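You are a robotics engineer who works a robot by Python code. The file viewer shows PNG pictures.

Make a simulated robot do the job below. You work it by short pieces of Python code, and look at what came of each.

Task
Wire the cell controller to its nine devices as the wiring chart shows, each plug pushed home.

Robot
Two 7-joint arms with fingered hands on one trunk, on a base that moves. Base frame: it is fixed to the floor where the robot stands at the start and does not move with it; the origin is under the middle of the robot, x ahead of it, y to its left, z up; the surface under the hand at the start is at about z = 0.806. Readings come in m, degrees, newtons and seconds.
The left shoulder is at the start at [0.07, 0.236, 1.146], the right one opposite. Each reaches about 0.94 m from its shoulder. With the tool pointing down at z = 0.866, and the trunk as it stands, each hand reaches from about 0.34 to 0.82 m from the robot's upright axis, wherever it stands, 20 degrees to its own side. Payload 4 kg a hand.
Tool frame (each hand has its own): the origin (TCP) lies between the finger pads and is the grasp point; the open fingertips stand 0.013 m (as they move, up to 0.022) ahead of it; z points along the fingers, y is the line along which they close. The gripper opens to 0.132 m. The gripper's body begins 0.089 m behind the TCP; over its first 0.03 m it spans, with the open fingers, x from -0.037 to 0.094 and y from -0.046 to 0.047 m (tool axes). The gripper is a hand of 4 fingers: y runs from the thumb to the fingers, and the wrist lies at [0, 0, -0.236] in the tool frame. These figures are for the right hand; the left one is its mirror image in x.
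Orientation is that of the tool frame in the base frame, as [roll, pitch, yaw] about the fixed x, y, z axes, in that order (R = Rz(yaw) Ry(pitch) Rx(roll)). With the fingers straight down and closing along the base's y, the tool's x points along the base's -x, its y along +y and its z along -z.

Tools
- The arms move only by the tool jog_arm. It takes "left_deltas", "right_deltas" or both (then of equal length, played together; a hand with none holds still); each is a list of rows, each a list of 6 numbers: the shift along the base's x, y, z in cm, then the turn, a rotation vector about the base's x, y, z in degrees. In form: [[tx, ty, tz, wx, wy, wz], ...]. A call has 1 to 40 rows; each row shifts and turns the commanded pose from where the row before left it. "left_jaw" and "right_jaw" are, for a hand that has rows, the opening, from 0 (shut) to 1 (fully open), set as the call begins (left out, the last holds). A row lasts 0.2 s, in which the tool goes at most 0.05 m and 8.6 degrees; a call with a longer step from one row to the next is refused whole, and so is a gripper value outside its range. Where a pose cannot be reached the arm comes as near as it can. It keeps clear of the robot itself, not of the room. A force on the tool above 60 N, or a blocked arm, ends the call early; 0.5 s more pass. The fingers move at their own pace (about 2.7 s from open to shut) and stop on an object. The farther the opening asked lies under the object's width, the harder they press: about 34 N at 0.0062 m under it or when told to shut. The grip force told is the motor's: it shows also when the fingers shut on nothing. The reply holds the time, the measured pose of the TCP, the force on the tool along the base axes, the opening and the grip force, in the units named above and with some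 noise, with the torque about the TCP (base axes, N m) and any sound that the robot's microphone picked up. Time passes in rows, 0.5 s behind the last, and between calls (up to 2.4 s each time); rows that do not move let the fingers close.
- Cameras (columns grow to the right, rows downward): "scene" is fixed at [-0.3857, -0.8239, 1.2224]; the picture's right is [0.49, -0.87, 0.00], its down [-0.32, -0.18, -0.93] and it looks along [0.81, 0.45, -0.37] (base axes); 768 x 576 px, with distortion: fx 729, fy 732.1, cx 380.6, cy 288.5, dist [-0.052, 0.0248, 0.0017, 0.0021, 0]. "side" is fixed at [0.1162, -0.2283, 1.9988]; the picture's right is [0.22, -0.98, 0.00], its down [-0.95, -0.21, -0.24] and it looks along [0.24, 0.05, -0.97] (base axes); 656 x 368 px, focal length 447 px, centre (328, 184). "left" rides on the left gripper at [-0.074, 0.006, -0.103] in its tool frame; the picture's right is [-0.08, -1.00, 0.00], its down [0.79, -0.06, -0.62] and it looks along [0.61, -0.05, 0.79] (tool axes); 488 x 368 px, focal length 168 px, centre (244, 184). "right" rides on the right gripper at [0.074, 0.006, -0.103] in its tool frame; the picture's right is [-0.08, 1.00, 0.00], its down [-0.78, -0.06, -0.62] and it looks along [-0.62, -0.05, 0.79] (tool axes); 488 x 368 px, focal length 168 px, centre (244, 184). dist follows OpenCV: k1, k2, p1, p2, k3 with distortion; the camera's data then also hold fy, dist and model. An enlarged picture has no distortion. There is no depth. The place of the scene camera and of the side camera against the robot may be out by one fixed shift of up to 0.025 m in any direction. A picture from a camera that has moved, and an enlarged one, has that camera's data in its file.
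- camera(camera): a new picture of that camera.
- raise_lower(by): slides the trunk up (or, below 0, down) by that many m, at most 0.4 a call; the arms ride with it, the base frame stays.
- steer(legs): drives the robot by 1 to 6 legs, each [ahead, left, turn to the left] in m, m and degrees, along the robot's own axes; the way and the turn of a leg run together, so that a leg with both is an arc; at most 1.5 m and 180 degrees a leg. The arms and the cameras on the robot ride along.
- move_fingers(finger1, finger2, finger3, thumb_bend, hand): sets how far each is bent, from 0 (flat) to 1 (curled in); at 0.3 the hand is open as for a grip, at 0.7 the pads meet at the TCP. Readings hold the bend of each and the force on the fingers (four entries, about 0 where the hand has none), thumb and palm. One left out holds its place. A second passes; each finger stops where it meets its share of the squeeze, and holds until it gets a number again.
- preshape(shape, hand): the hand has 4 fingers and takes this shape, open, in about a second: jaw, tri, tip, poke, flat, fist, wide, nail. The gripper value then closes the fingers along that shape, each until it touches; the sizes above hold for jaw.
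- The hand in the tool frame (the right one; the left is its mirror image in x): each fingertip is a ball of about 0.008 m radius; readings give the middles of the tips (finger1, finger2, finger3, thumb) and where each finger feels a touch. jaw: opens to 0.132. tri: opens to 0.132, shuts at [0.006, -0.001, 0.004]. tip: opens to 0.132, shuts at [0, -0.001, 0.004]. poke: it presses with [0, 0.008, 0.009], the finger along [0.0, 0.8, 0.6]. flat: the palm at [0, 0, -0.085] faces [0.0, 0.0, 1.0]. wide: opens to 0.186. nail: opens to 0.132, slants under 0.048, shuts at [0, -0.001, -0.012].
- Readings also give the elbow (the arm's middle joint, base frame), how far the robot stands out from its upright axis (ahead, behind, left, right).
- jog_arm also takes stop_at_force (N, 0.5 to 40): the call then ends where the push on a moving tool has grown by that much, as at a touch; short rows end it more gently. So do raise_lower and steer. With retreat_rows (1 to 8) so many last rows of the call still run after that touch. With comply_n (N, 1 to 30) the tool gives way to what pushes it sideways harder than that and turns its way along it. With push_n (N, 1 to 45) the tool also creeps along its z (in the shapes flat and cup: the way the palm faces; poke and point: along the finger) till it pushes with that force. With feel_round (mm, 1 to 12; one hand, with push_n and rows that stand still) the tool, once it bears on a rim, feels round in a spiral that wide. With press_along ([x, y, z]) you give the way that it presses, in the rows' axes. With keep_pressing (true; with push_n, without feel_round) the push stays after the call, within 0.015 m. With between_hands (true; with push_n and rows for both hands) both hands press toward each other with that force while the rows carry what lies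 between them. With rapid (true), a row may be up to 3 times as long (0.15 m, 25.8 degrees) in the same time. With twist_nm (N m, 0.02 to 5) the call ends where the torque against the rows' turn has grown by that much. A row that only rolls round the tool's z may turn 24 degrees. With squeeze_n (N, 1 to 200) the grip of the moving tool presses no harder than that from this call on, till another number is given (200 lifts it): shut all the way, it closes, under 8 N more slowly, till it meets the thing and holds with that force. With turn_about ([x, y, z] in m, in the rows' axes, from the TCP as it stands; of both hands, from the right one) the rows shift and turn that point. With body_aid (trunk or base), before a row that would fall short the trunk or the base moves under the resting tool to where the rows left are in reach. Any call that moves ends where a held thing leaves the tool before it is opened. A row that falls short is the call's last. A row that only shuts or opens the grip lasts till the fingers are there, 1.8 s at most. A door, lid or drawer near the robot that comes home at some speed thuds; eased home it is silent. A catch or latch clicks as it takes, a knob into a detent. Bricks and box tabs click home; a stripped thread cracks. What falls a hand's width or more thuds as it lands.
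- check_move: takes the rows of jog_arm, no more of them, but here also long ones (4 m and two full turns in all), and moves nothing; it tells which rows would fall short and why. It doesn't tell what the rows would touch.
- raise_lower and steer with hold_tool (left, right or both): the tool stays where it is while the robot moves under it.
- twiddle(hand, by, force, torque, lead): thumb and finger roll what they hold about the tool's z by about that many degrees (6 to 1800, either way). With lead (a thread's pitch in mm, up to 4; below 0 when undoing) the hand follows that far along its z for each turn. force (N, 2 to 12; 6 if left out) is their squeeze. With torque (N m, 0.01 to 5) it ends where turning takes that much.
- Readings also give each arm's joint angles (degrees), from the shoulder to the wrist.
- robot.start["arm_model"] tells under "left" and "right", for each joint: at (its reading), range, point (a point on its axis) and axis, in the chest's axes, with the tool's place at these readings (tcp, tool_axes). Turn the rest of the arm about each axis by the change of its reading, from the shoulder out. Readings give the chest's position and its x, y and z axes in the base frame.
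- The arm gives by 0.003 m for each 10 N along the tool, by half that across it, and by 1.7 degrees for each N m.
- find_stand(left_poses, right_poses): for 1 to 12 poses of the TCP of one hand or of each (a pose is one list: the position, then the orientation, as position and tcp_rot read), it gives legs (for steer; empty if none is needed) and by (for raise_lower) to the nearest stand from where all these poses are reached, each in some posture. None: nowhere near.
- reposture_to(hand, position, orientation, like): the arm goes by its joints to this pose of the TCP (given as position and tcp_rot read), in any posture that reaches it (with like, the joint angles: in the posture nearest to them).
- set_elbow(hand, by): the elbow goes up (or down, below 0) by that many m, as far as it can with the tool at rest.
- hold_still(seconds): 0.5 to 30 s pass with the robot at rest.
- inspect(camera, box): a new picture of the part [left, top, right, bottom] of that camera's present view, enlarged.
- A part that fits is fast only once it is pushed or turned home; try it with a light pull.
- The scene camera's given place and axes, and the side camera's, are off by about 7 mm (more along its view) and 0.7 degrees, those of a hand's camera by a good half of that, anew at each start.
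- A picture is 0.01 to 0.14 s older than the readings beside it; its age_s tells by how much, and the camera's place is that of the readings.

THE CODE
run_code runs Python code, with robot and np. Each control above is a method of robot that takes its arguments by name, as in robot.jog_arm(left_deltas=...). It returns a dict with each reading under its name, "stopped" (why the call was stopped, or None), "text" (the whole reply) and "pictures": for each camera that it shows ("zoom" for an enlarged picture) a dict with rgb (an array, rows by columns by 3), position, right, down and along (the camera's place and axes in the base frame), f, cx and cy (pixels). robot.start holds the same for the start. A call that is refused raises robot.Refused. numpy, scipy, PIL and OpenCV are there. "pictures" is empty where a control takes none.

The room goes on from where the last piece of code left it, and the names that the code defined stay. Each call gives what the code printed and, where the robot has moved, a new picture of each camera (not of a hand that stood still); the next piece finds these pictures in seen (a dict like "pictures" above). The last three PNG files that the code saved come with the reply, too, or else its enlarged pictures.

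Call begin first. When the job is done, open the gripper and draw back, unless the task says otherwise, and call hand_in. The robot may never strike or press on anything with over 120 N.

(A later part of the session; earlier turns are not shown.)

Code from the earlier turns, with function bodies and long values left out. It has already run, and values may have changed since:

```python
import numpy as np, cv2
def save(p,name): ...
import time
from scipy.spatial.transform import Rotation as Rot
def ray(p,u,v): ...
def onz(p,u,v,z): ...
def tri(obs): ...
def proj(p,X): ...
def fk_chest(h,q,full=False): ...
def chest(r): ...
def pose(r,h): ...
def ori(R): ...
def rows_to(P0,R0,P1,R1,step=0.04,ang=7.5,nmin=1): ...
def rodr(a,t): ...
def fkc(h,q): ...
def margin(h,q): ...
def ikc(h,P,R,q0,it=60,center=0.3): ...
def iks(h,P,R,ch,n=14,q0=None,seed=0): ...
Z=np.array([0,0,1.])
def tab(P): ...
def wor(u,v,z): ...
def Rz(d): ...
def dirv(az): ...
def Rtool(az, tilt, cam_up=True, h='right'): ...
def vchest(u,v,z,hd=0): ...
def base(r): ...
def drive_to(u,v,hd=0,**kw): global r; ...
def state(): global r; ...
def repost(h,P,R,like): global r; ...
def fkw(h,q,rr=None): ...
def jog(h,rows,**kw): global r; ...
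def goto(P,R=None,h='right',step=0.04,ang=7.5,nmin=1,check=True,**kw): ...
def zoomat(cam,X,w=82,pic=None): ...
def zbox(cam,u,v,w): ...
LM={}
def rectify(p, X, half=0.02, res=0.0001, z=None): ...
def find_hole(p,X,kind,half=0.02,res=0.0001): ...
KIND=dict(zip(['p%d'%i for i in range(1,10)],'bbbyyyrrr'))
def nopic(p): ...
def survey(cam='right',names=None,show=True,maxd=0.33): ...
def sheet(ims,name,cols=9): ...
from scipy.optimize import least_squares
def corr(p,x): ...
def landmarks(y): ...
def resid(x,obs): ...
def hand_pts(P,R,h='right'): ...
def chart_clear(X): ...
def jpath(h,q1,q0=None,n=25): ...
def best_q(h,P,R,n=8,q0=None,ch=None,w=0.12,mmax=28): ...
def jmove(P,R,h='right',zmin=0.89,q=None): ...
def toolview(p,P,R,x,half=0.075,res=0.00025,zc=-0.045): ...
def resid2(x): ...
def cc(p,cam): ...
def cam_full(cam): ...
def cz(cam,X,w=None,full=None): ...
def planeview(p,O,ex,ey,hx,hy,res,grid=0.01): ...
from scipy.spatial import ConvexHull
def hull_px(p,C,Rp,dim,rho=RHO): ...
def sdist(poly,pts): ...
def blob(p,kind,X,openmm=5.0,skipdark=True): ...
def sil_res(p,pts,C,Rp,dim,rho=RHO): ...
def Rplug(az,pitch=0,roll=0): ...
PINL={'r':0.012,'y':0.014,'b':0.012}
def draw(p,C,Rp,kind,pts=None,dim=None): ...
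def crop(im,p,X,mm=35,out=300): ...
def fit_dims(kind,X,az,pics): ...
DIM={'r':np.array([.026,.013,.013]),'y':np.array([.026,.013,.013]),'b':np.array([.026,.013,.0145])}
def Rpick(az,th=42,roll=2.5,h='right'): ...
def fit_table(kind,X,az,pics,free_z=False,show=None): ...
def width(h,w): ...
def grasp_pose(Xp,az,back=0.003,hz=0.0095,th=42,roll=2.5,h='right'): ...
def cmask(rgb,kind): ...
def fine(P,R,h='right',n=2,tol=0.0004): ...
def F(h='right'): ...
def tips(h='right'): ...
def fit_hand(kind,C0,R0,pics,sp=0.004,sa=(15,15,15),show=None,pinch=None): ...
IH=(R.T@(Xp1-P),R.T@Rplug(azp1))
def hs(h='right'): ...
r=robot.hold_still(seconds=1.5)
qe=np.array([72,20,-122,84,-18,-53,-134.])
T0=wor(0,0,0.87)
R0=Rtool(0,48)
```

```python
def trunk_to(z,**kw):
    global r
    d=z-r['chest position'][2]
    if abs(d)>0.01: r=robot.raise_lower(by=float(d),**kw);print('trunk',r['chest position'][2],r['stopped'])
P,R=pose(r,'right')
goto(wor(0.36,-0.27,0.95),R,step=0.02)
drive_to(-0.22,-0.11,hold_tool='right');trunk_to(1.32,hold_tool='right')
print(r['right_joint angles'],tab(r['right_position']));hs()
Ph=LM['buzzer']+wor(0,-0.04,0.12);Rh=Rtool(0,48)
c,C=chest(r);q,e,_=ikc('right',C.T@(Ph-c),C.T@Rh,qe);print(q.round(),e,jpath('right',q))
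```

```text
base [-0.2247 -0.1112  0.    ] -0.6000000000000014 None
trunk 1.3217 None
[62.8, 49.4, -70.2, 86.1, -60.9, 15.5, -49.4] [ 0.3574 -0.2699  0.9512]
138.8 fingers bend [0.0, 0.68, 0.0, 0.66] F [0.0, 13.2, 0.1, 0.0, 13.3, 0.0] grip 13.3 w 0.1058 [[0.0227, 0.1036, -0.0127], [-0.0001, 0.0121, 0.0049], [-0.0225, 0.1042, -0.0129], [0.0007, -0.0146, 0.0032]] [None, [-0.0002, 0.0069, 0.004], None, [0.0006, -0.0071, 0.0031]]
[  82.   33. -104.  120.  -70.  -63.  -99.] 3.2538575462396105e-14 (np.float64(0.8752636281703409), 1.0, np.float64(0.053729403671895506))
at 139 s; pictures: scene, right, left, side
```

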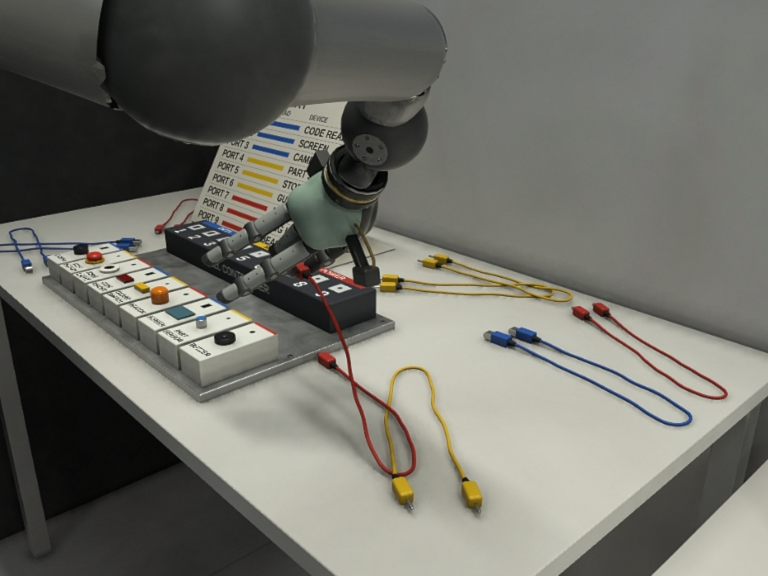

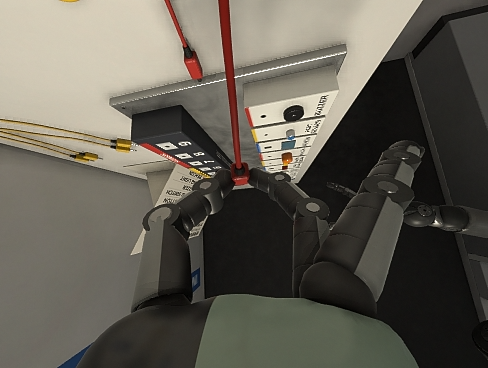

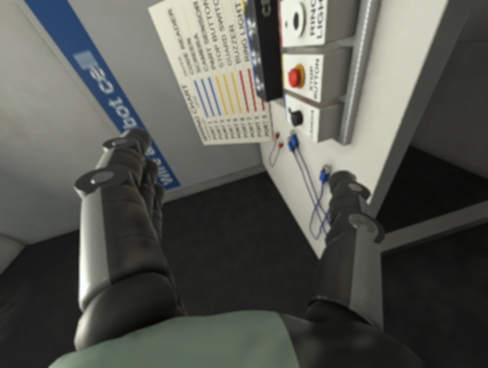

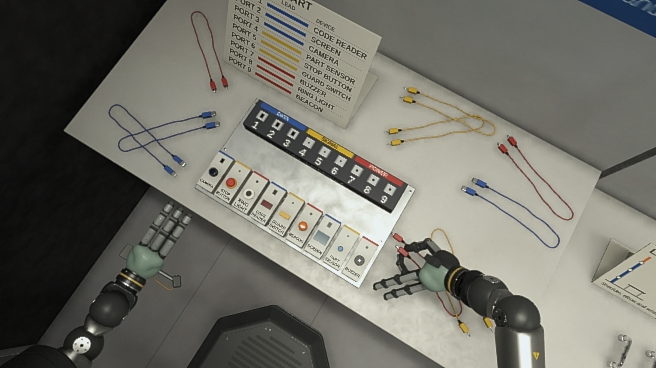

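```python
def track(h,P1,R1,n=None,q0=None,P0=None,R0=None,ch=None):
    if P0 is None: P0,R0=pose(r,h)
    q=np.array(r[h+'_joint angles'] if q0 is None else q0);c,C=ch or chest(r)
    w=Rot.from_matrix(R1@R0.T).as_rotvec();n=n or max(2,int(np.linalg.norm(w)/0.15)+1,int(np.linalg.norm(P1-P0)/0.04)+1);out=[]
    for s in np.arange(1,n+1)/n:
        P=P0+(P1-P0)*s;R=Rot.from_rotvec(w*s).as_matrix()@R0
        q,e,_=ikc(h,C.T@(P-c),C.T@R,q,it=20);out.append((P,R,q,e))
    return out
Ph=LM['buzzer']+wor(0.0,-0.06,0.13)
for P_,R_,q_,e_ in track('right',Ph,Rh): print(q_.round(),round(e_,4),hand_pts(P_,R_)[:,2].min().round(3))
try:
    goto(Ph,Rh,ang=5)
except RuntimeError as e: print(e)
print(r['right_joint angles']);hs()
```

```text
[ 70.  49. -80.  88. -58.  15. -52.] 0.0 0.935
[ 75.  49. -86.  91. -57.  12. -54.] 0.0 0.931
[ 79.  48. -89.  93. -58.   8. -57.] 0.0 0.928
[ 81.  47. -92.  96. -59.   3. -61.] 0.0 0.926
[ 83.  46. -93.  99. -60.  -2. -64.] 0.0 0.925
[ 85.  45. -95. 102. -61.  -7. -67.] 0.0 0.927
[ 86.  44. -97. 105. -62. -12. -70.] 0.0 0.93
[ 88.  43. -98. 107. -63. -17. -73.] 0.0 0.929
[  88.   41. -100.  110.  -64.  -23.  -76.] 0.0 0.93
[  89.   40. -102.  113.  -65.  -29.  -79.] 0.0 0.932
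[  89.   39. -103.  115.  -66.  -35.  -82.] 0.0 0.936
[  89.   38. -105.  117.  -67.  -41.  -85.] 0.0 0.941
[  89.   37. -106.  119.  -67.  -47.  -89.] 0.0 0.948
[  87.   36. -106.  121.  -68.  -54.  -94.] 0.0 0.956
[  84.   37. -105.  122.  -67.  -61. -102.] 0.0 0.965
[83.4, 37.1, -103.8, 122.8, -68.7, -61.7, -101.3]
144.5 fingers bend [0.0, 0.68, 0.0, 0.66] F [0.1, 13.5, 0.0, 0.1, 13.4, 0.1] grip 13.0 w 0.1058 [[0.0227, 0.1036, -0.0127], [-0.0001, 0.0121, 0.0049], [-0.0225, 0.1042, -0.0129], [0.0007, -0.0146, 0.0032]] [None, [-0.0002, 0.0069, 0.0036], None, [0.0005, -0.0065, 0.0029]]
at 145 s; pictures: scene, right, side
```

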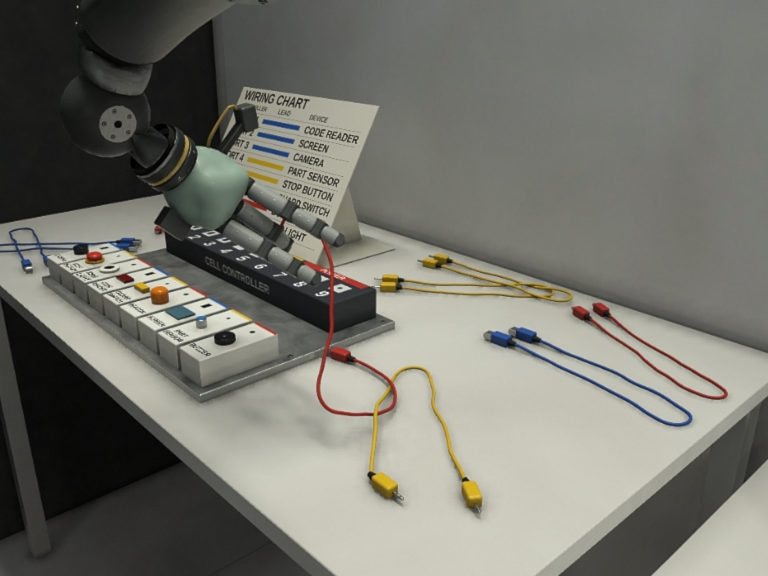

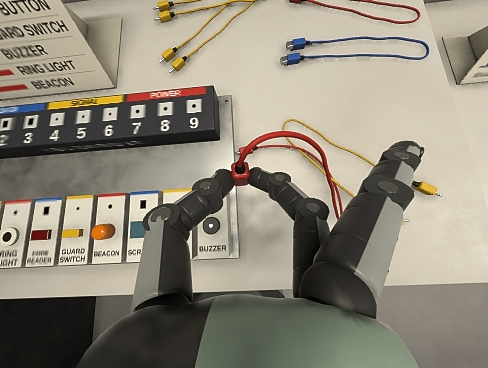

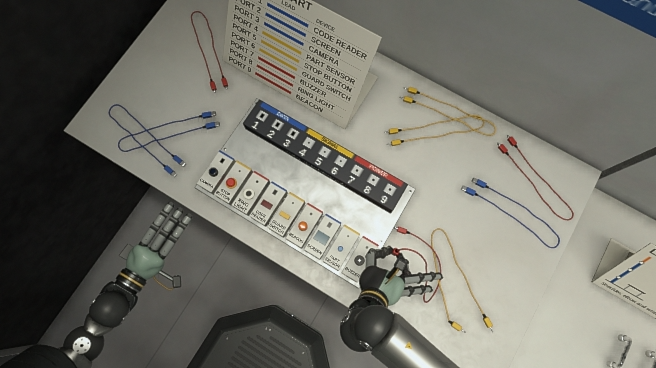

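```python
P,R=pose(r,'right');C0,R0=P+R@IH[0],R@IH[1]
za=cz('right',C0,60);zb=cz('scene',C0);zc_=cz('side',C0)
sheet([crop(draw(z,C0,R0,'r'),z,C0,mm=28,out=450) for z in (za,zb,zc_)],'a.png');save(za,'b.png')
```

```text
at 146 s; pictures: a.png, b.png
```

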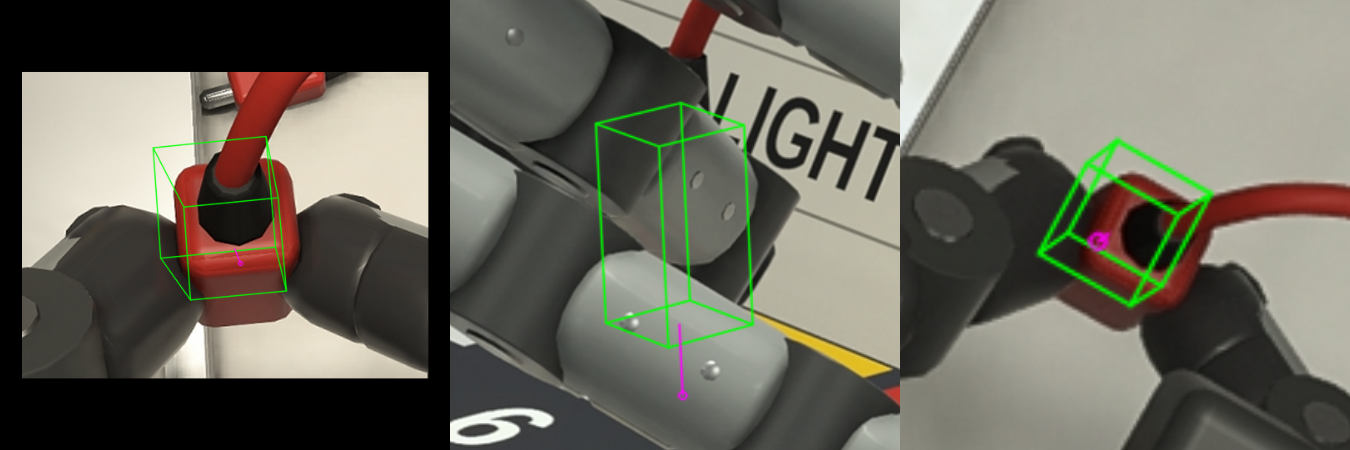

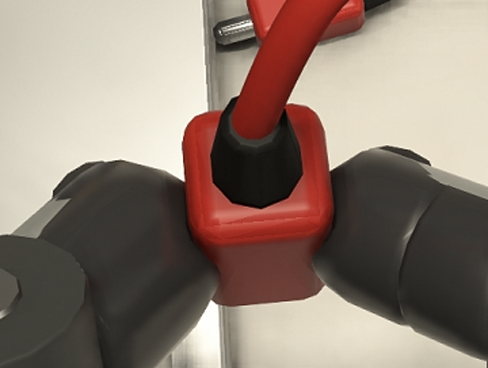

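```python
def cscore(rgb,kind):
    f=cv2.GaussianBlur(rgb,(0,0),1.0).astype(float);R_,G,B=f[...,0],f[...,1],f[...,2];s=R_+G+B+25
    if kind=='r': return (R_-np.maximum(G,B)-1.0*np.abs(G-B))/s
    if kind=='y': return (np.minimum(R_,G*1.25)-B)/s
    if kind=='b': return (B-R_)/s
THR={'r':0.12,'y':0.22,'b':0.11}
CONE=dict(r0=0.0042,r1=0.0025,l=0.009);RHO=0.0024
AN=np.linspace(0,2*np.pi,20,endpoint=False)
def cone_px(p,C,Rp,dim,cone=None):
    cone=cone or CONE
    a=np.c_[np.full(20,-dim[0]/2),cone['r0']*np.cos(AN),cone['r0']*np.sin(AN)];b=np.c_[np.full(20,-dim[0]/2-cone['l']),cone['r1']*np.cos(AN),cone['r1']*np.sin(AN)]
    px=proj(p,C+np.vstack([a,b])@Rp.T);return px[ConvexHull(px).vertices]
def contour_pts(p,kind,C,Rp,pad=5.0,n=260):
    sc=p['f']/((C-p['position'])@p['along'])/1000
    m=(cscore(p['rgb'],kind)>THR[kind]).astype(np.uint8)
    k=max(3,int(0.7*sc))|1;ke=cv2.getStructuringElement(cv2.MORPH_ELLIPSE,(k,k))
    m=cv2.morphologyEx(cv2.morphologyEx(m,cv2.MORPH_CLOSE,ke),cv2.MORPH_OPEN,ke)
    cs=[c[:,0,:] for c in cv2.findContours(m,cv2.RETR_LIST,cv2.CHAIN_APPROX_NONE)[0] if cv2.contourArea(c)>(3.5*sc)**2]
    if not cs: return None
    c=np.vstack(cs).astype(float)+0.5;H,W=m.shape
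    c=c[(c[:,0]>2)&(c[:,0]<W-2)&(c[:,1]>2)&(c[:,1]<H-2)]
    c=c[sdist(hull_px(p,C,Rp,DIM[kind],RHO),c)<(pad+RHO*1000)*sc]
    if len(c)<30: return None
    return c[::max(1,len(c)//n)]
def sil2(p,pts,C,Rp,dim,s=0.25,rho=None,cone=None):
    rho=rho or RHO
    sc=p['f']/((C-p['position'])@p['along'])/1000
    d=(sdist(hull_px(p,C,Rp,dim,rho),pts)+0.5)/sc-rho*1000
    if (p['position']-C)@Rp[:,0]<-dim[0]/2:
        d2=(sdist(cone_px(p,C,Rp,dim,cone),pts)-0.5)/sc
        d=np.where(np.abs(d2)<np.abs(d),d2,d)
    return s*d/np.sqrt(s*s+d*d)
def draw2(p,C,Rp,kind,pts=None):
    im=p['rgb'].copy();dim=DIM[kind];sc=p['f']/((C-p['position'])@p['along'])
    m=np.zeros(im.shape[:2],np.uint8);h=np.round((hull_px(p,C,Rp,dim,RHO)-.5)*16).astype(np.int32)
    cv2.fillPoly(m,[h],1,shift=4);cv2.polylines(m,[h],True,1,max(1,int(round(2*RHO*sc))),shift=4)
    cv2.drawContours(im,cv2.findContours(m,cv2.RETR_EXTERNAL,cv2.CHAIN_APPROX_NONE)[0],-1,(0,255,0),1)
    cv2.polylines(im,[np.round((cone_px(p,C,Rp,dim)-.5)*16).astype(np.int32)],True,(255,255,255),1,cv2.LINE_AA,4)
    I=lambda a:(int(round((a[0]-.5)*16)),int(round((a[1]-.5)*16)))
    a=proj(p,C+Rp[:,0]*dim[0]/2);b=proj(p,C+Rp[:,0]*(dim[0]/2+PINL[kind]));cv2.line(im,I(a),I(b),(255,0,255),1,cv2.LINE_AA,4);cv2.circle(im,I(b),40,(255,0,255),1,cv2.LINE_AA,4)
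    if pts is not None:
        for q in pts: im[int(q[1]),int(q[0])]=(0,255,255)
    return im
def fit_hand(kind,C0,R0,pics,sp=(0.003,0.004,0.004),sa=(10,15,10),show=None,quiet=False,wide=True):
    B=[(p,contour_pts(p,kind,C0,R0,pad=6)) for p in pics];B=[b for b in B if b[1] is not None]
    if not B: raise RuntimeError('no blob')
    nb=len(B)
    def un(y): return C0+R0@y[:3],R0@Rot.from_rotvec(y[3:6]*50).as_matrix()
    def f(y,s):
        C,Rp=un(y);e=[]
        for i,(p,pts) in enumerate(B):
            off=y[3+3*i:6+3*i] if i else 0
            e.append(sil2(p,pts,C+off,Rp,DIM[kind],s))
        return np.concatenate(e+[y[:3]/np.array(sp)*0.4,np.degrees(y[3:6]*50)/np.array(sa)*0.4,y[6:]/0.001*0.4])
    best=None
    for dp in ((0,-10,10) if wide else (0,)):
        y=np.r_[0,0,0,0,np.radians(dp)/50,0,np.zeros(3*(nb-1))]
        for s_ in (2.0,0.7,0.25):
            s=least_squares(f,y,args=(s_,),x_scale=0.001,max_nfev=25,diff_step=None);y=s.x
        if best is None or s.cost<best.cost: best=s
    C,Rp=un(best.x)
    if not quiet: print('fit',nb,'d',(best.x[:3]*1000).round(1),'rot',np.degrees(best.x[3:6]*50).round(1),'off',(best.x[6:]*1000).round(1),'rms',np.sqrt((best.fun**2).mean()).round(3))
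    if show: sheet([crop(draw2(p,C+(best.x[3+3*i:6+3*i] if i else 0),Rp,kind,pts),p,C,mm=22,out=480) for i,(p,pts) in enumerate(B)],show)
    return C,Rp
t0=time.time()
C,Rp=fit_hand('r',C0,R0,[za],show='a.png');print(tab(Rp[:,0]),time.time()-t0)
C,Rp=fit_hand('r',C0,R0,[za,zc_],show='b.png');print(tab(Rp[:,0]),R.T@(C-P))
```

```text
fit 1 d [-2.7  1.   3.5] rot [-3.  -5.8 -7.2] off [] rms 0.176
[-0.1075  0.1202 -0.9869] 3.7649805545806885
fit 2 d [-4.1  2.6  3.7] rot [-4.1 -5.3 -0.8] off [ 1.  -0.8  0.2] rms 0.194
[-0.0937  0.0083 -0.9956] [ 0.0012 -0.0002  0.0044]
at 146 s; pictures: a.png, b.png
```

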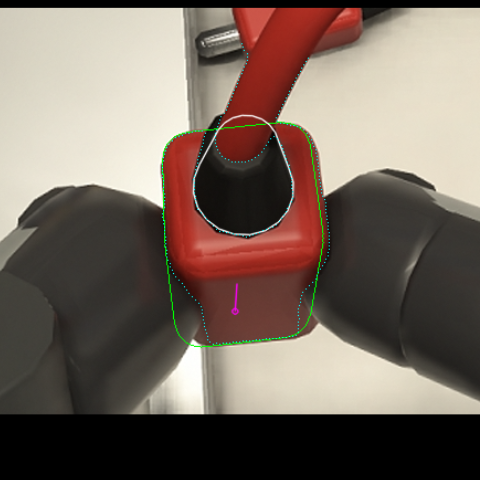

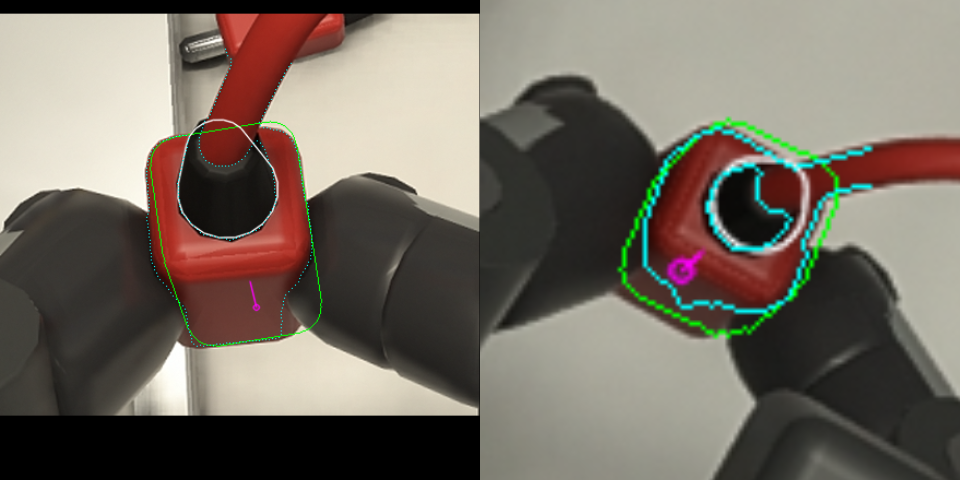

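```python
im=za['rgb']
for nm,(u,v) in dict(nearface=(268,275),nearcornerL=(220,297),nearcornerR=(316,290),rear=(205,170),hl=(250,215),finger=(345,215),thumb=(175,215),finger2=(335,260),cone=(255,180),table=(350,100)).items():
    print(nm,im[v-1:v+2,u-1:u+2].reshape(-1,3).mean(0).round())
f=cv2.GaussianBlur(im,(0,0),1.0).astype(float)
a=np.clip((f[...,0]-(f[...,1]+f[...,2])/2)*4,0,255).astype(np.uint8)
b=np.clip(cscore(im,'r')*800,0,255).astype(np.uint8)
save(np.hstack([a,b]),'a.png')
```

```text
nearface [105.  60.  52.]
nearcornerL [89. 62. 54.]
nearcornerR [104.  72.  63.]
rear [160.  48.  39.]
hl [201. 103.  90.]
finger [48. 42. 38.]
thumb [43. 37. 34.]
finger2 [40. 38. 35.]
cone [23. 22. 19.]
table [228. 220. 200.]
at 146 s; pictures: a.png
```

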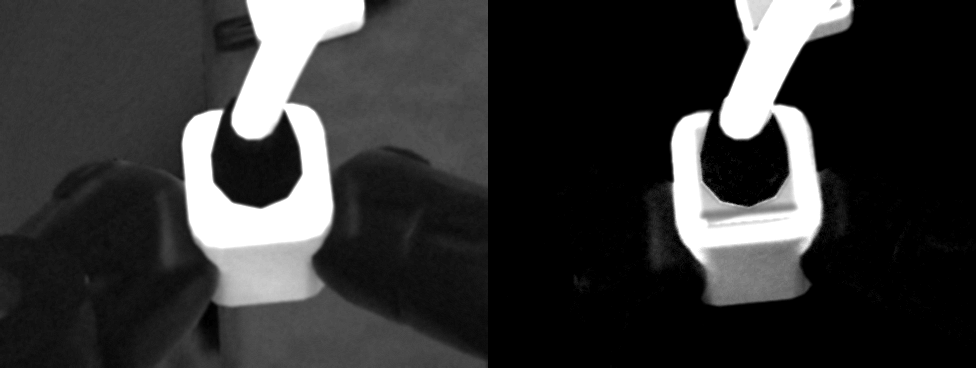

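```python
def cscore(rgb,kind):
    f=cv2.GaussianBlur(rgb,(0,0),1.0).astype(float)/np.array([1.045,1.01,0.94]);R_,G,B=f[...,0],f[...,1],f[...,2]
    if kind=='r': return R_-(G+B)/2-1.0*np.maximum(G-B-8,0)
    if kind=='y': return (R_+G)/2-B-1.0*np.maximum(R_*0.7-G,0)*3
    if kind=='b': return B-(R_+G)/2
THR={'r':22,'y':32,'b':18}
pts=contour_pts(za,'r',C0,R0,pad=6,n=400)
def f(y,s):
    C,Rp=C0+R0@y[:3],R0@Rot.from_rotvec(y[3:6]*50).as_matrix()
    dim=np.array([.026,y[6],y[7]]);cone=dict(r0=y[9],r1=y[10],l=y[11])
    return np.r_[sil2(za,pts,C,Rp,dim,s,y[8],cone),(y[6]-.013)/0.0002,(y[7]-.013)/.002*.4,(y[11]-.009)/.002*.4]
y=np.r_[-0.003,0.002,0.0035,0,np.radians(-6)/50,np.radians(-3)/50,.013,.013,.0024,.0042,.0025,.009]
for s_ in (1,0.4,0.15): y=least_squares(f,y,args=(s_,),x_scale=0.001).x
print(y[:3]*1000,np.degrees(y[3:6]*50),y[6:]*1000)
C,Rp=fit_hand('r',C0,R0,[za],show='a.png');print(tab(Rp[:,0]),R.T@(C-P))
C,Rp=fit_hand('r',C0,R0,[za,zc_],show='b.png');print(tab(Rp[:,0]),R.T@(C-P))
```

```text
[-14.1721   2.3456   6.2257] [-1.1131 -3.3192 -4.5   ] [12.9974 12.8828  3.3165  3.7919  2.6373  9.111 ]
fit 1 d [-5.1  1.3  4.2] rot [-3.8 -5.6 -6.5] off [] rms 0.177
[-0.105   0.1066 -0.9887] [ 0.0016 -0.0015  0.0034]
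fit 2 d [-4.3  2.5  4. ] rot [ 0.  -5.7 -1. ] off [ 0.6 -0.5  0.1] rms 0.186
[-0.1009  0.0145 -0.9948] [ 0.0011 -0.0003  0.0041]
at 146 s; pictures: a.png, b.png
```

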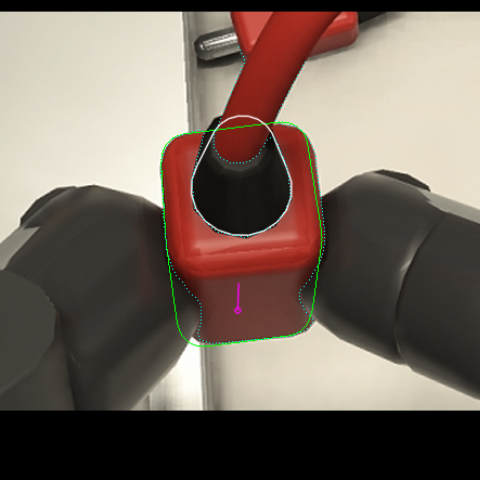

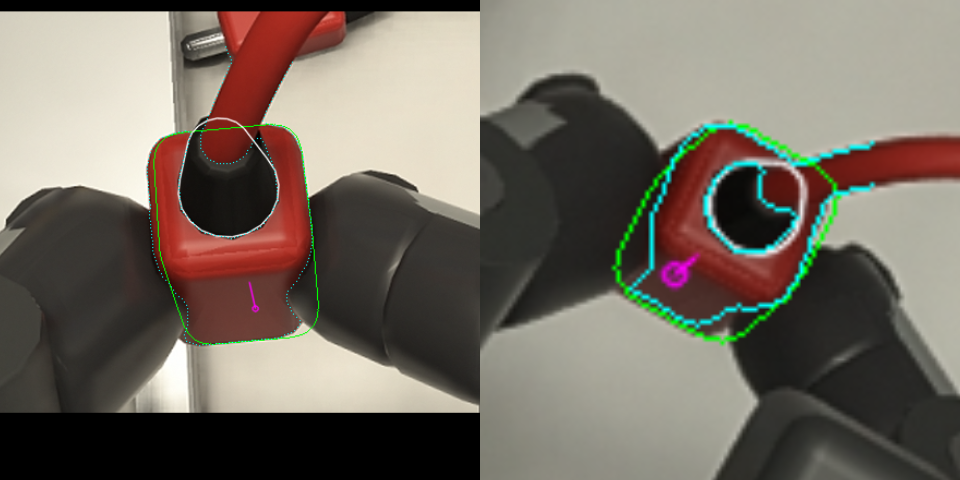

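```python
def f(y,s):
    C,Rp=C0+R0@y[:3],R0@Rot.from_rotvec(y[3:6]*50).as_matrix()
    dim=np.array([.026,y[6],y[7]]);cone=dict(r0=y[9],r1=y[10],l=y[11])
    return np.r_[sil2(za,pts,C,Rp,dim,s,y[8],cone),(y[0]+0.001)/0.0002,(y[7]-y[6])/.002*.4,(y[11]-.009)/.002*.4]
y=np.r_[-0.001,0.002,0.0035,0,np.radians(-6)/50,np.radians(-3)/50,.014,.014,.003,.0042,.0025,.009]
for s_ in (1,0.4,0.15): sl=least_squares(f,y,args=(s_,),x_scale=0.001);y=sl.x
print(y[:3]*1000,np.degrees(y[3:6]*50),y[6:]*1000,np.sqrt((sl.fun**2).mean()))
```

```text
[-1.0004  1.4162  2.9727] [-1.1291 -4.9876 -4.5989] [14.4541 14.6239  3.6553  4.2513 -3.03    9.1984] 0.09681030510918677
at 146 s; pictures: none, as the robot has not moved
```

```python
RHO=0.0034;CONE=dict(r0=0.0042,r1=0.0029,l=0.009)
DIM={'r':np.array([.026,.0143,.0143]),'y':np.array([.026,.0143,.0143]),'b':np.array([.026,.0143,.0155])}
def fit_dims(kind,X,az,pics):
    X=np.array(X);X[2]=0.808
    B=[(p,contour_pts(p,kind,X,Rplug(az),pad=5)) for p in pics];B=[b for b in B if b[1] is not None]
    def f(y,s):
        return np.r_[np.concatenate([sil2(p,pts,y[:3],Rplug(np.degrees(y[3]*50)),y[4:7],s,y[7]) for p,pts in B]),(y[7]-0.003)/0.001*0.4]
    y=np.r_[X,np.radians(az)/50,DIM[kind],RHO]
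    for s_ in (2,0.7,0.25): s=least_squares(f,y,args=(s_,),x_scale=0.001);y=s.x
    print(kind,len(B),tab(y[:3]),round(np.degrees(y[3]*50),1),y[4:8]*1000,'bottom',round(y[2]-y[6]/2,4),np.sqrt((s.fun**2).mean()).round(3))
    return y[:3],np.degrees(y[3]*50),[crop(draw2(p,y[:3],Rplug(np.degrees(y[3]*50)),kind,pts),p,y[:3],out=330) for p,pts in B]
fs=cam_full('side');fc=cam_full('scene');fr=cam_full('right');ims=[];prof=[]
for kind,uv,az in [('b',(469,190),92),('y',(488,323),-115),('r',(502,148),65)]:
    X=onz(fs,*uv,0.812);pp=[cz('side',X,full=fs),cz('scene',X,full=fc)]
    Xf,a,im_=fit_dims(kind,X,az,pp);ims+=im_
    prof.append(planeview(pp[0],Xf,dirv(a),dirv(a+90),0.035,0.015,0.00012,0.005))
sheet(ims,'a.png',4);sheet(prof,'b.png',1)
```

```text
b 2 [ 0.6205 -0.3558  0.8076] 93.4 [26.5089 14.0336 14.4524  1.9088] bottom 0.8004 0.11
y 2 [ 0.3363 -0.5485  0.8083] -123.3 [25.4704 13.6241 13.7103  2.5286] bottom 0.8014 0.135
r 2 [ 0.777  -0.379   0.8081] 68.3 [26.5044 14.1381 13.5446  3.0599] bottom 0.8013 0.127
at 146 s; pictures: a.png, b.png
```

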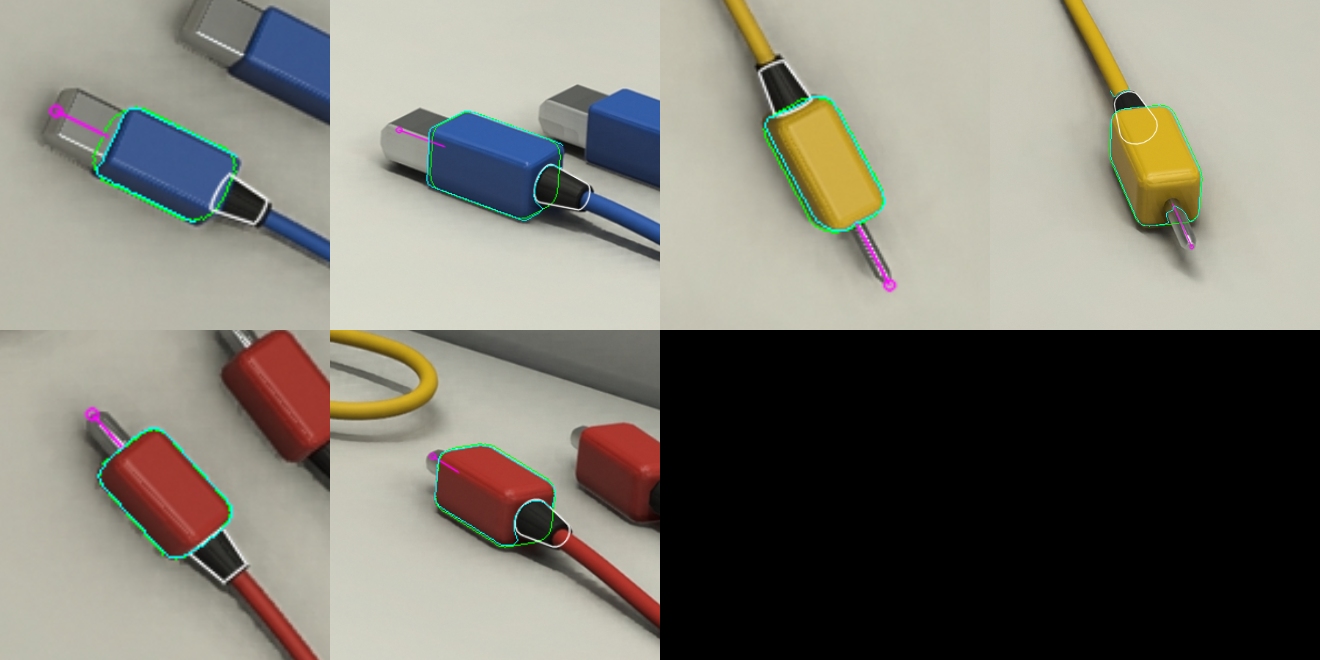

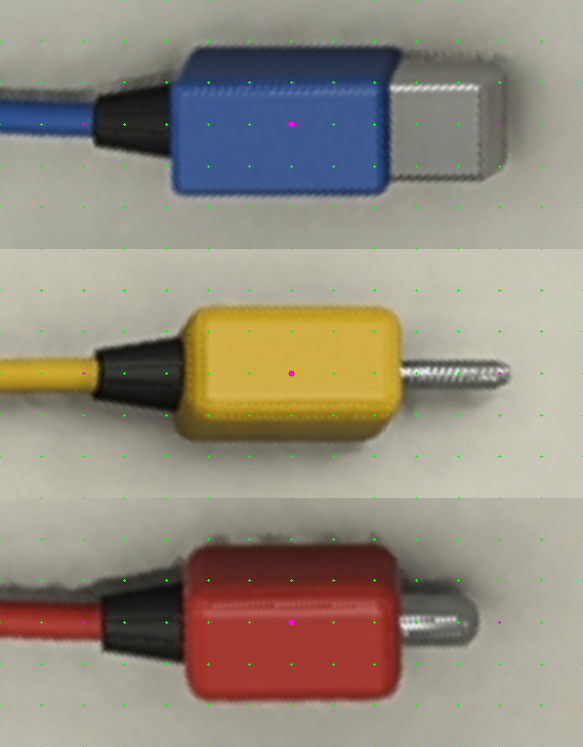

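```python
Xb=wor(0.6205,-0.3558,0.8076);ab=93.4
p=cz('scene',Xb,full=fc)
ims=[planeview(p,Xb+0.006*dirv(ab+90),-dirv(ab),Z,0.035,0.015,0.0001,0.002),planeview(p,Xb+0.004*Z,-dirv(ab),-dirv(ab+90),0.035,0.015,0.0001,0.002)]
sheet(ims,'a.png',1)
p=cz('right',Xb,60);save(p,'b.png')
X=onz(fs,179,161,0.812);save(cz('side',X,full=fs),'c.png')
```

```text
at 146 s; pictures: a.png, b.png, c.png
```

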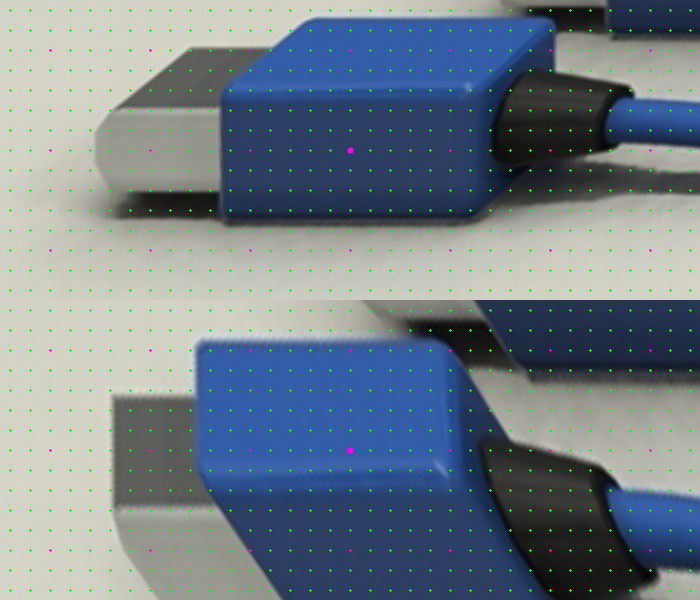

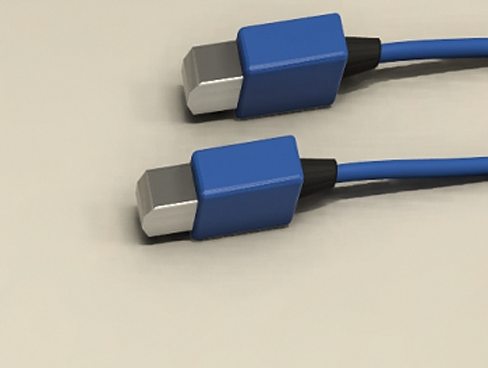

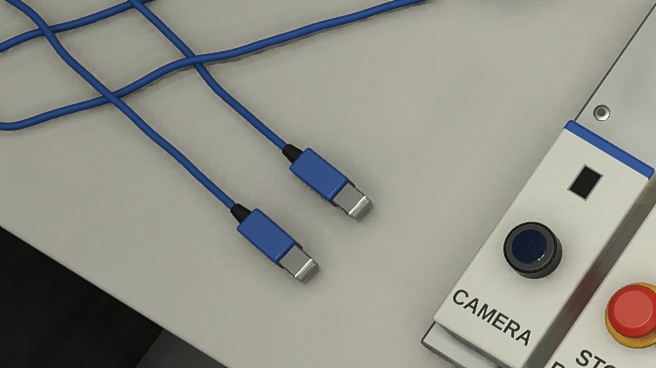

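```python
DIM={'r':np.array([.026,.0143,.0143]),'y':np.array([.026,.0141,.0141]),'b':np.array([.026,.0143,.0141])}
RHOK={'r':0.0034,'y':0.0030,'b':0.0016};PINL={'r':0.0095,'y':0.0135,'b':0.0125};ZT=0.8008
def plug_world(h='right'):
    P,R=pose(r,h);return P+R@IH[0],R@IH[1]
def measure_plug(kind,h='right',show='a.png',wide=True,sp=(0.0008,0.003,0.004),sa=(6,15,8)):
    global IH,RHO
    RHO=RHOK[kind];C0,R0=plug_world(h);P,R=pose(r,h)
    z=cz(h,C0,62)
    C,Rp=fit_hand(kind,C0,R0,[z],sp=sp,sa=sa,show=show,wide=wide)
    IH=(R.T@(C-P),R.T@Rp)
    print('in hand',(IH[0]*1000).round(1),'phi %.1f'%np.degrees(np.arctan2(-IH[1][0,0]*(1 if h=='right' else -1),IH[1][2,0])),'axis',tab(Rp[:,0]).round(3))
PLUGGED=set()
def local_off(near,h='right',nmax=5,show=None):
    full=cam_full(h);H,W=full['rgb'].shape[:2];ob=[];ims=[]
    for nm in sorted(LM,key=lambda n:np.linalg.norm(LM[n]-LM[near])):
        if nm in PLUGGED or np.linalg.norm(LM[nm]-LM[near])>0.25: continue
        u,v=proj(full,LM[nm])
        if not(15<u<W-15 and 15<v<H-15) or (LM[nm]-full['position'])@full['along']<0.03: continue
        if full['rgb'][int(v)-6:int(v)+7,int(u)-6:int(u)+7].mean(2).max()<90: continue
        z=cc(zbox(h,u,v,W/6+1),h);d,im=find_hole(z,LM[nm],KIND[nm],half=0.012);ims.append(cv2.resize(im,(130,130)))
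        if d and np.linalg.norm(d[1]-LM[nm])<0.005: ob.append((nm,z,d[0]))
        if len(ob)>=nmax: break
    if show and ims: sheet(ims,show)
    if not ob: print('no sockets seen');return None
    def f(d): return np.r_[np.concatenate([(proj(z,LM[nm]+d)-px)/z['f']*np.linalg.norm(LM[nm]-z['position'])*1000/0.15 for nm,z,px in ob]),d/0.0015]
    s=least_squares(f,np.zeros(3),x_scale=0.001,loss='soft_l1',f_scale=1.5)
    print('offset',(tab(s.x)*1000).round(1),[o[0] for o in ob],'rms %.2f'%(np.sqrt((s.fun[:-3]**2).mean())*0.15))
    return s.x
def ins_pose(S,kind,az,gap):
    # plug axis straight down, its top face toward -az, pin tip gap above S
    Rp=np.c_[-Z,np.cross(-dirv(az),-Z),-dirv(az)]
    C=S+Z*(gap+PINL[kind]+DIM[kind][0]/2)
    R=Rp@IH[1].T;return C-R@IH[0],R
def tip_world(kind,h='right'):
    C,Rp=plug_world(h);return C+Rp[:,0]*(DIM[kind][0]/2+PINL[kind])
state();P,R=pose(r,'right')
C,Rp=C0+R0@y[:3],R0@Rot.from_rotvec(y[3:6]*50).as_matrix();IH=(R.T@(C-P),R.T@Rp)
measure_plug('r')
Pi,Ri=ins_pose(LM['buzzer'],'r',0,0.03);print(ori(Ri),ori(Rh))
goto(Pi,Ri,step=0.02);state();print(r['right_joint angles'])
measure_plug('r',show='b.png');off=local_off('buzzer',show='c.png')
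```

```text
fit 1 d [-0.4  0.1  0.1] rot [-0. -0.  0.] off [] rms 0.149
in hand [-0.  -0.9  7. ] phi 53.2 axis [-0.091  0.076 -0.993]
[np.float64(173.50594770979936), np.float64(-52.992717406259615), np.float64(-15.927521601152717)] [np.float64(180.0), np.float64(-47.99999999999999), np.float64(-18.400000000000002)]
[64.7, 21.1, -98.3, 106.8, -83.0, -81.3, -91.7]
fit 1 d [ 0.4 -0.8 -0. ] rot [-0.3 -0.3  0.5] off [] rms 0.148
in hand [-0.3 -1.7  7.2] phi 53.5 axis [-0.    -0.012 -1.   ]
offset [-1.2  1.1 -0.4] ['buzzer', 'screen', 'p9', 'beacon', 'p8'] rms 0.04
at 149 s; pictures: scene, right, side, a.png, b.png, c.png
```

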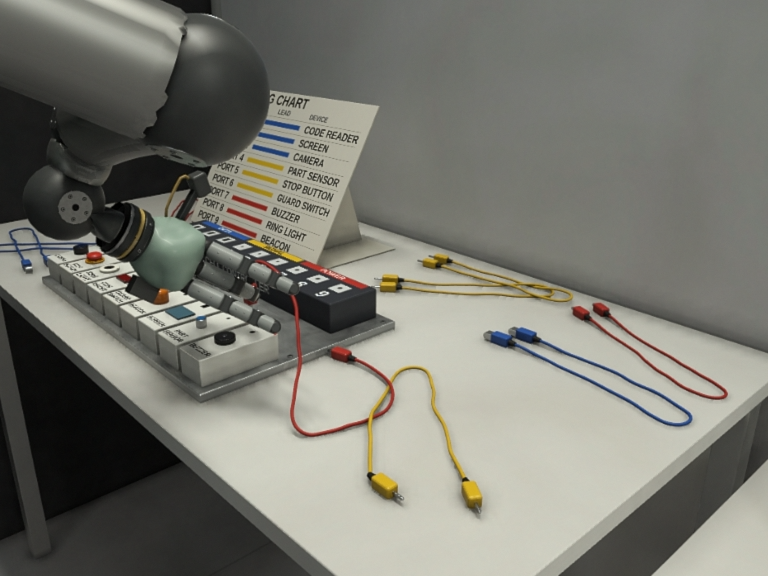

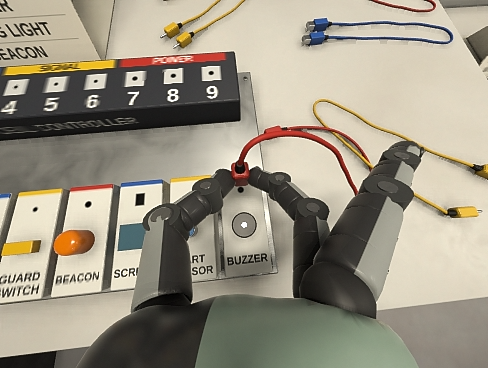

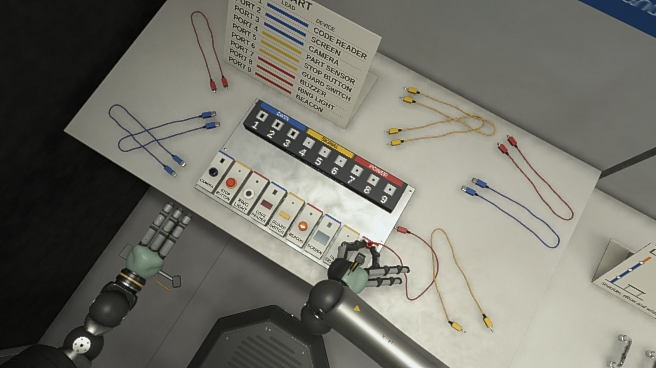

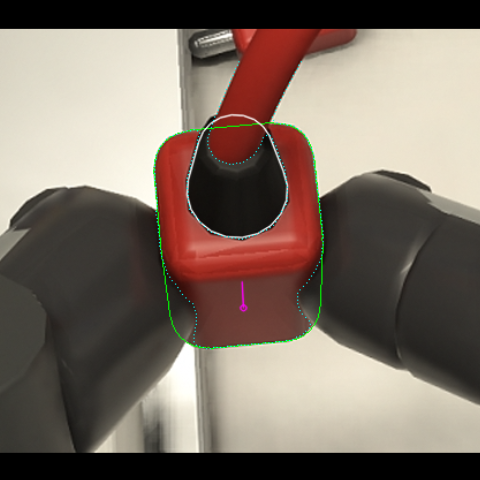

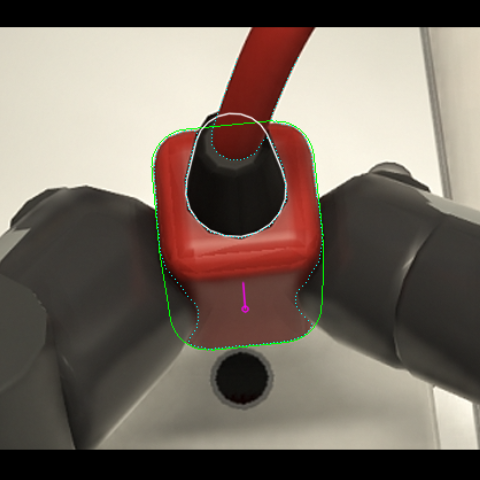

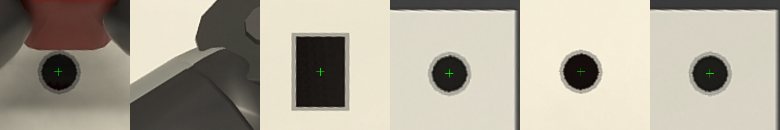

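```python
r=robot.set_elbow(hand='right',by=0.07);print(r['right_joint angles'],r['stopped']);state()
off=local_off('buzzer');S=LM['buzzer']+off
Pi,Ri=ins_pose(S,'r',0,0.003);fine(Pi,Ri);state();print(r['right_joint angles'])
measure_plug('r',wide=False);off=local_off('buzzer');S=LM['buzzer']+off
print('tip-socket',(tab(tip_world('r')-S)*1000).round(1));print(tips())
C,Rp=plug_world();z=cz('scene',C);save(draw2(z,C-off,Rp,'r'),'b.png')
```

```text
[64.7, 21.1, -98.3, 106.8, -83.0, -81.3, -91.7] None
offset [-1.2  1.1 -0.4] ['buzzer', 'screen', 'p9', 'beacon', 'p8'] rms 0.03
[71.9, 19.6, -112.1, 105.7, -65.0, -77.7, -96.0]
fit 1 d [-0.5  0.1  0. ] rot [ 0.1  0.1 -0.5] off [] rms 0.176
in hand [ 0.1 -1.6  6.9] phi 53.4 axis [ 0.004  0.013 -1.   ]
offset [-1.5  0.7 -0.5] ['part', 'screen', 'p9', 'beacon', 'p8'] rms 0.05
tip-socket [0.8 0.1 4.2]
[[ 0.3284 -0.2916  0.9106]
 [ 0.334  -0.2005  0.8761]
 [ 0.3014 -0.2928  0.8744]
 [ 0.334  -0.1752  0.877 ]]
at 152 s; pictures: scene, right, side, a.png, b.png
```

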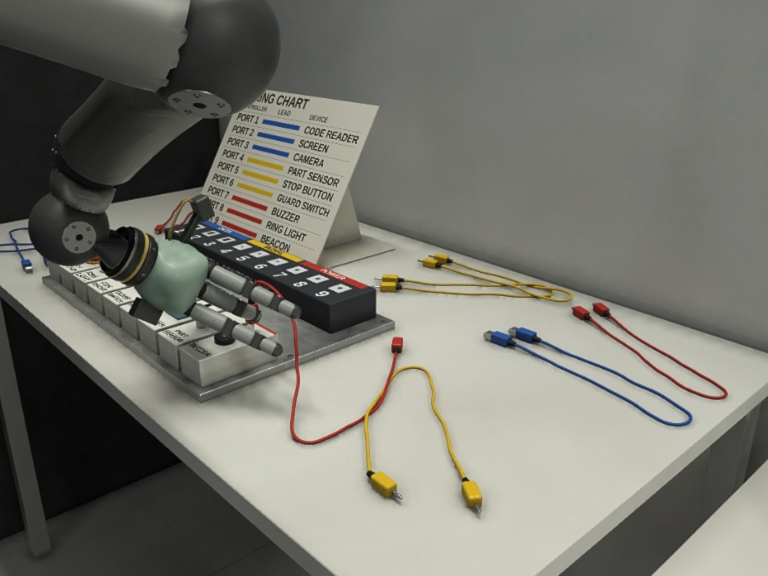

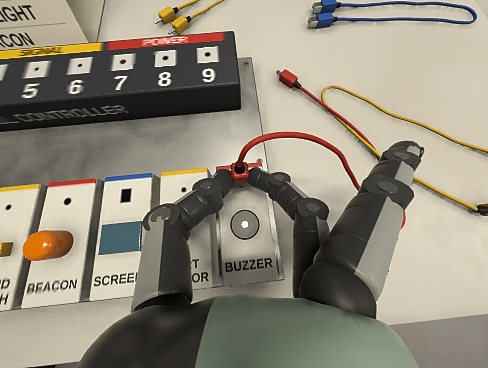

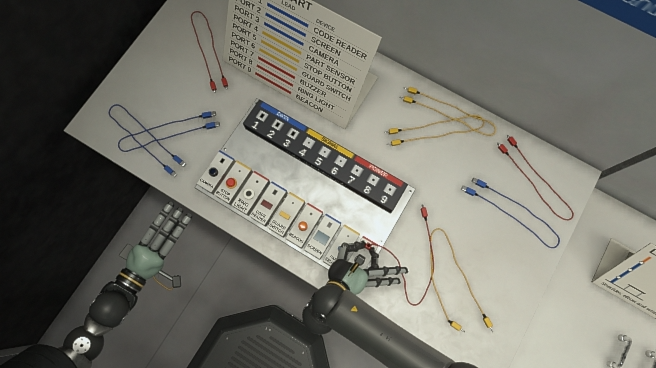

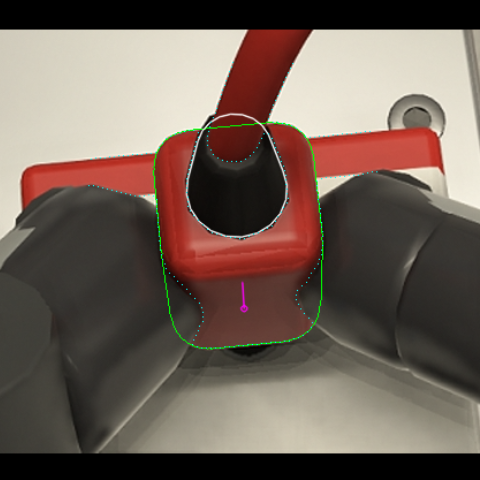

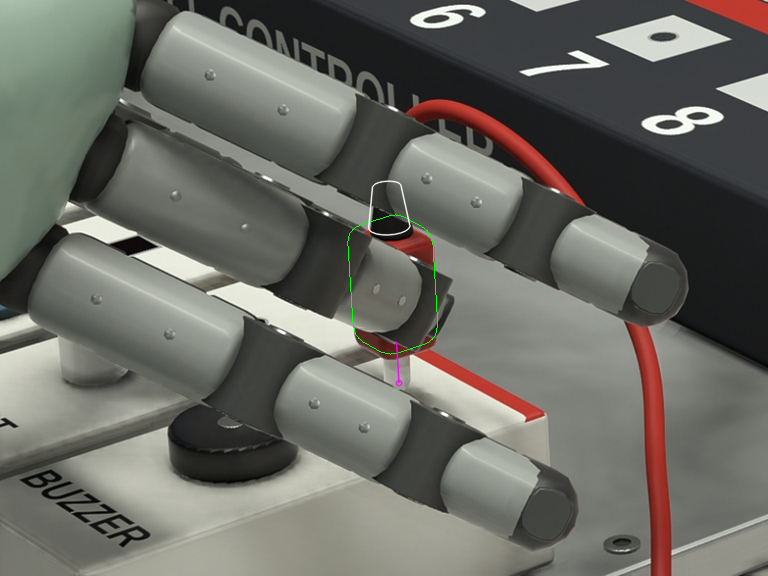

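```python
def mv(d,h='right',n=1,**kw):
    d=np.array(d,float)*100/n
    return jog(h,[[float(d[0]),float(d[1]),float(d[2]),0,0,0]]*n,**kw)
def Fm(h='right',s=0.5):
    global r
    r=robot.hold_still(seconds=s);return tab(r[h+'_mean force'])
e=tip_world('r')-S;e[2]=0;mv(-e)
F0=Fm();print(F0)
for i in range(12):
    mv(-0.0015*Z,stop_at_force=6);f_=Fm()-F0
    print((tab(tip_world('r')-S)*1000).round(1),f_.round(1),r['right_finger forces'])
    if f_[2]>4: break
save(zbox('right',240,176,60),'a.png')
C,Rp=plug_world();z=cz('scene',C);save(draw2(z,C-off,Rp,'r'),'b.png')
```

```text
[-0.0287 -0.4522 -0.49  ]
[-0.8 -0.1  2.9] [0.  0.6 0.2] [0.0, 12.3, 0.1, 0.0, 12.3, 0.1]
[-0.6 -1.3  0.3] [-0.4  0.   0.8] [0.0, 12.2, 0.0, 0.1, 12.1, 0.1]
[ 1.  -0.5  0.9] [-0.2  1.7  0.7] [0.0, 12.6, 0.0, 0.1, 14.2, 0.0]
[ 1.3 -0.4 -1.7] [-0.7  1.5  1.6] [0.0, 12.9, 0.1, 0.0, 13.8, 0.0]
[ 0.1  0.4 -3.3] [-0.7  1.5  3.4] [0.1, 13.1, 0.1, 0.1, 14.2, 0.1]
[ 0.6  0.7 -3. ] [-0.7  1.1  5.5] [0.1, 13.3, 0.0, 0.0, 14.1, 0.1]
at 162 s; pictures: scene, right, side, a.png, b.png
```

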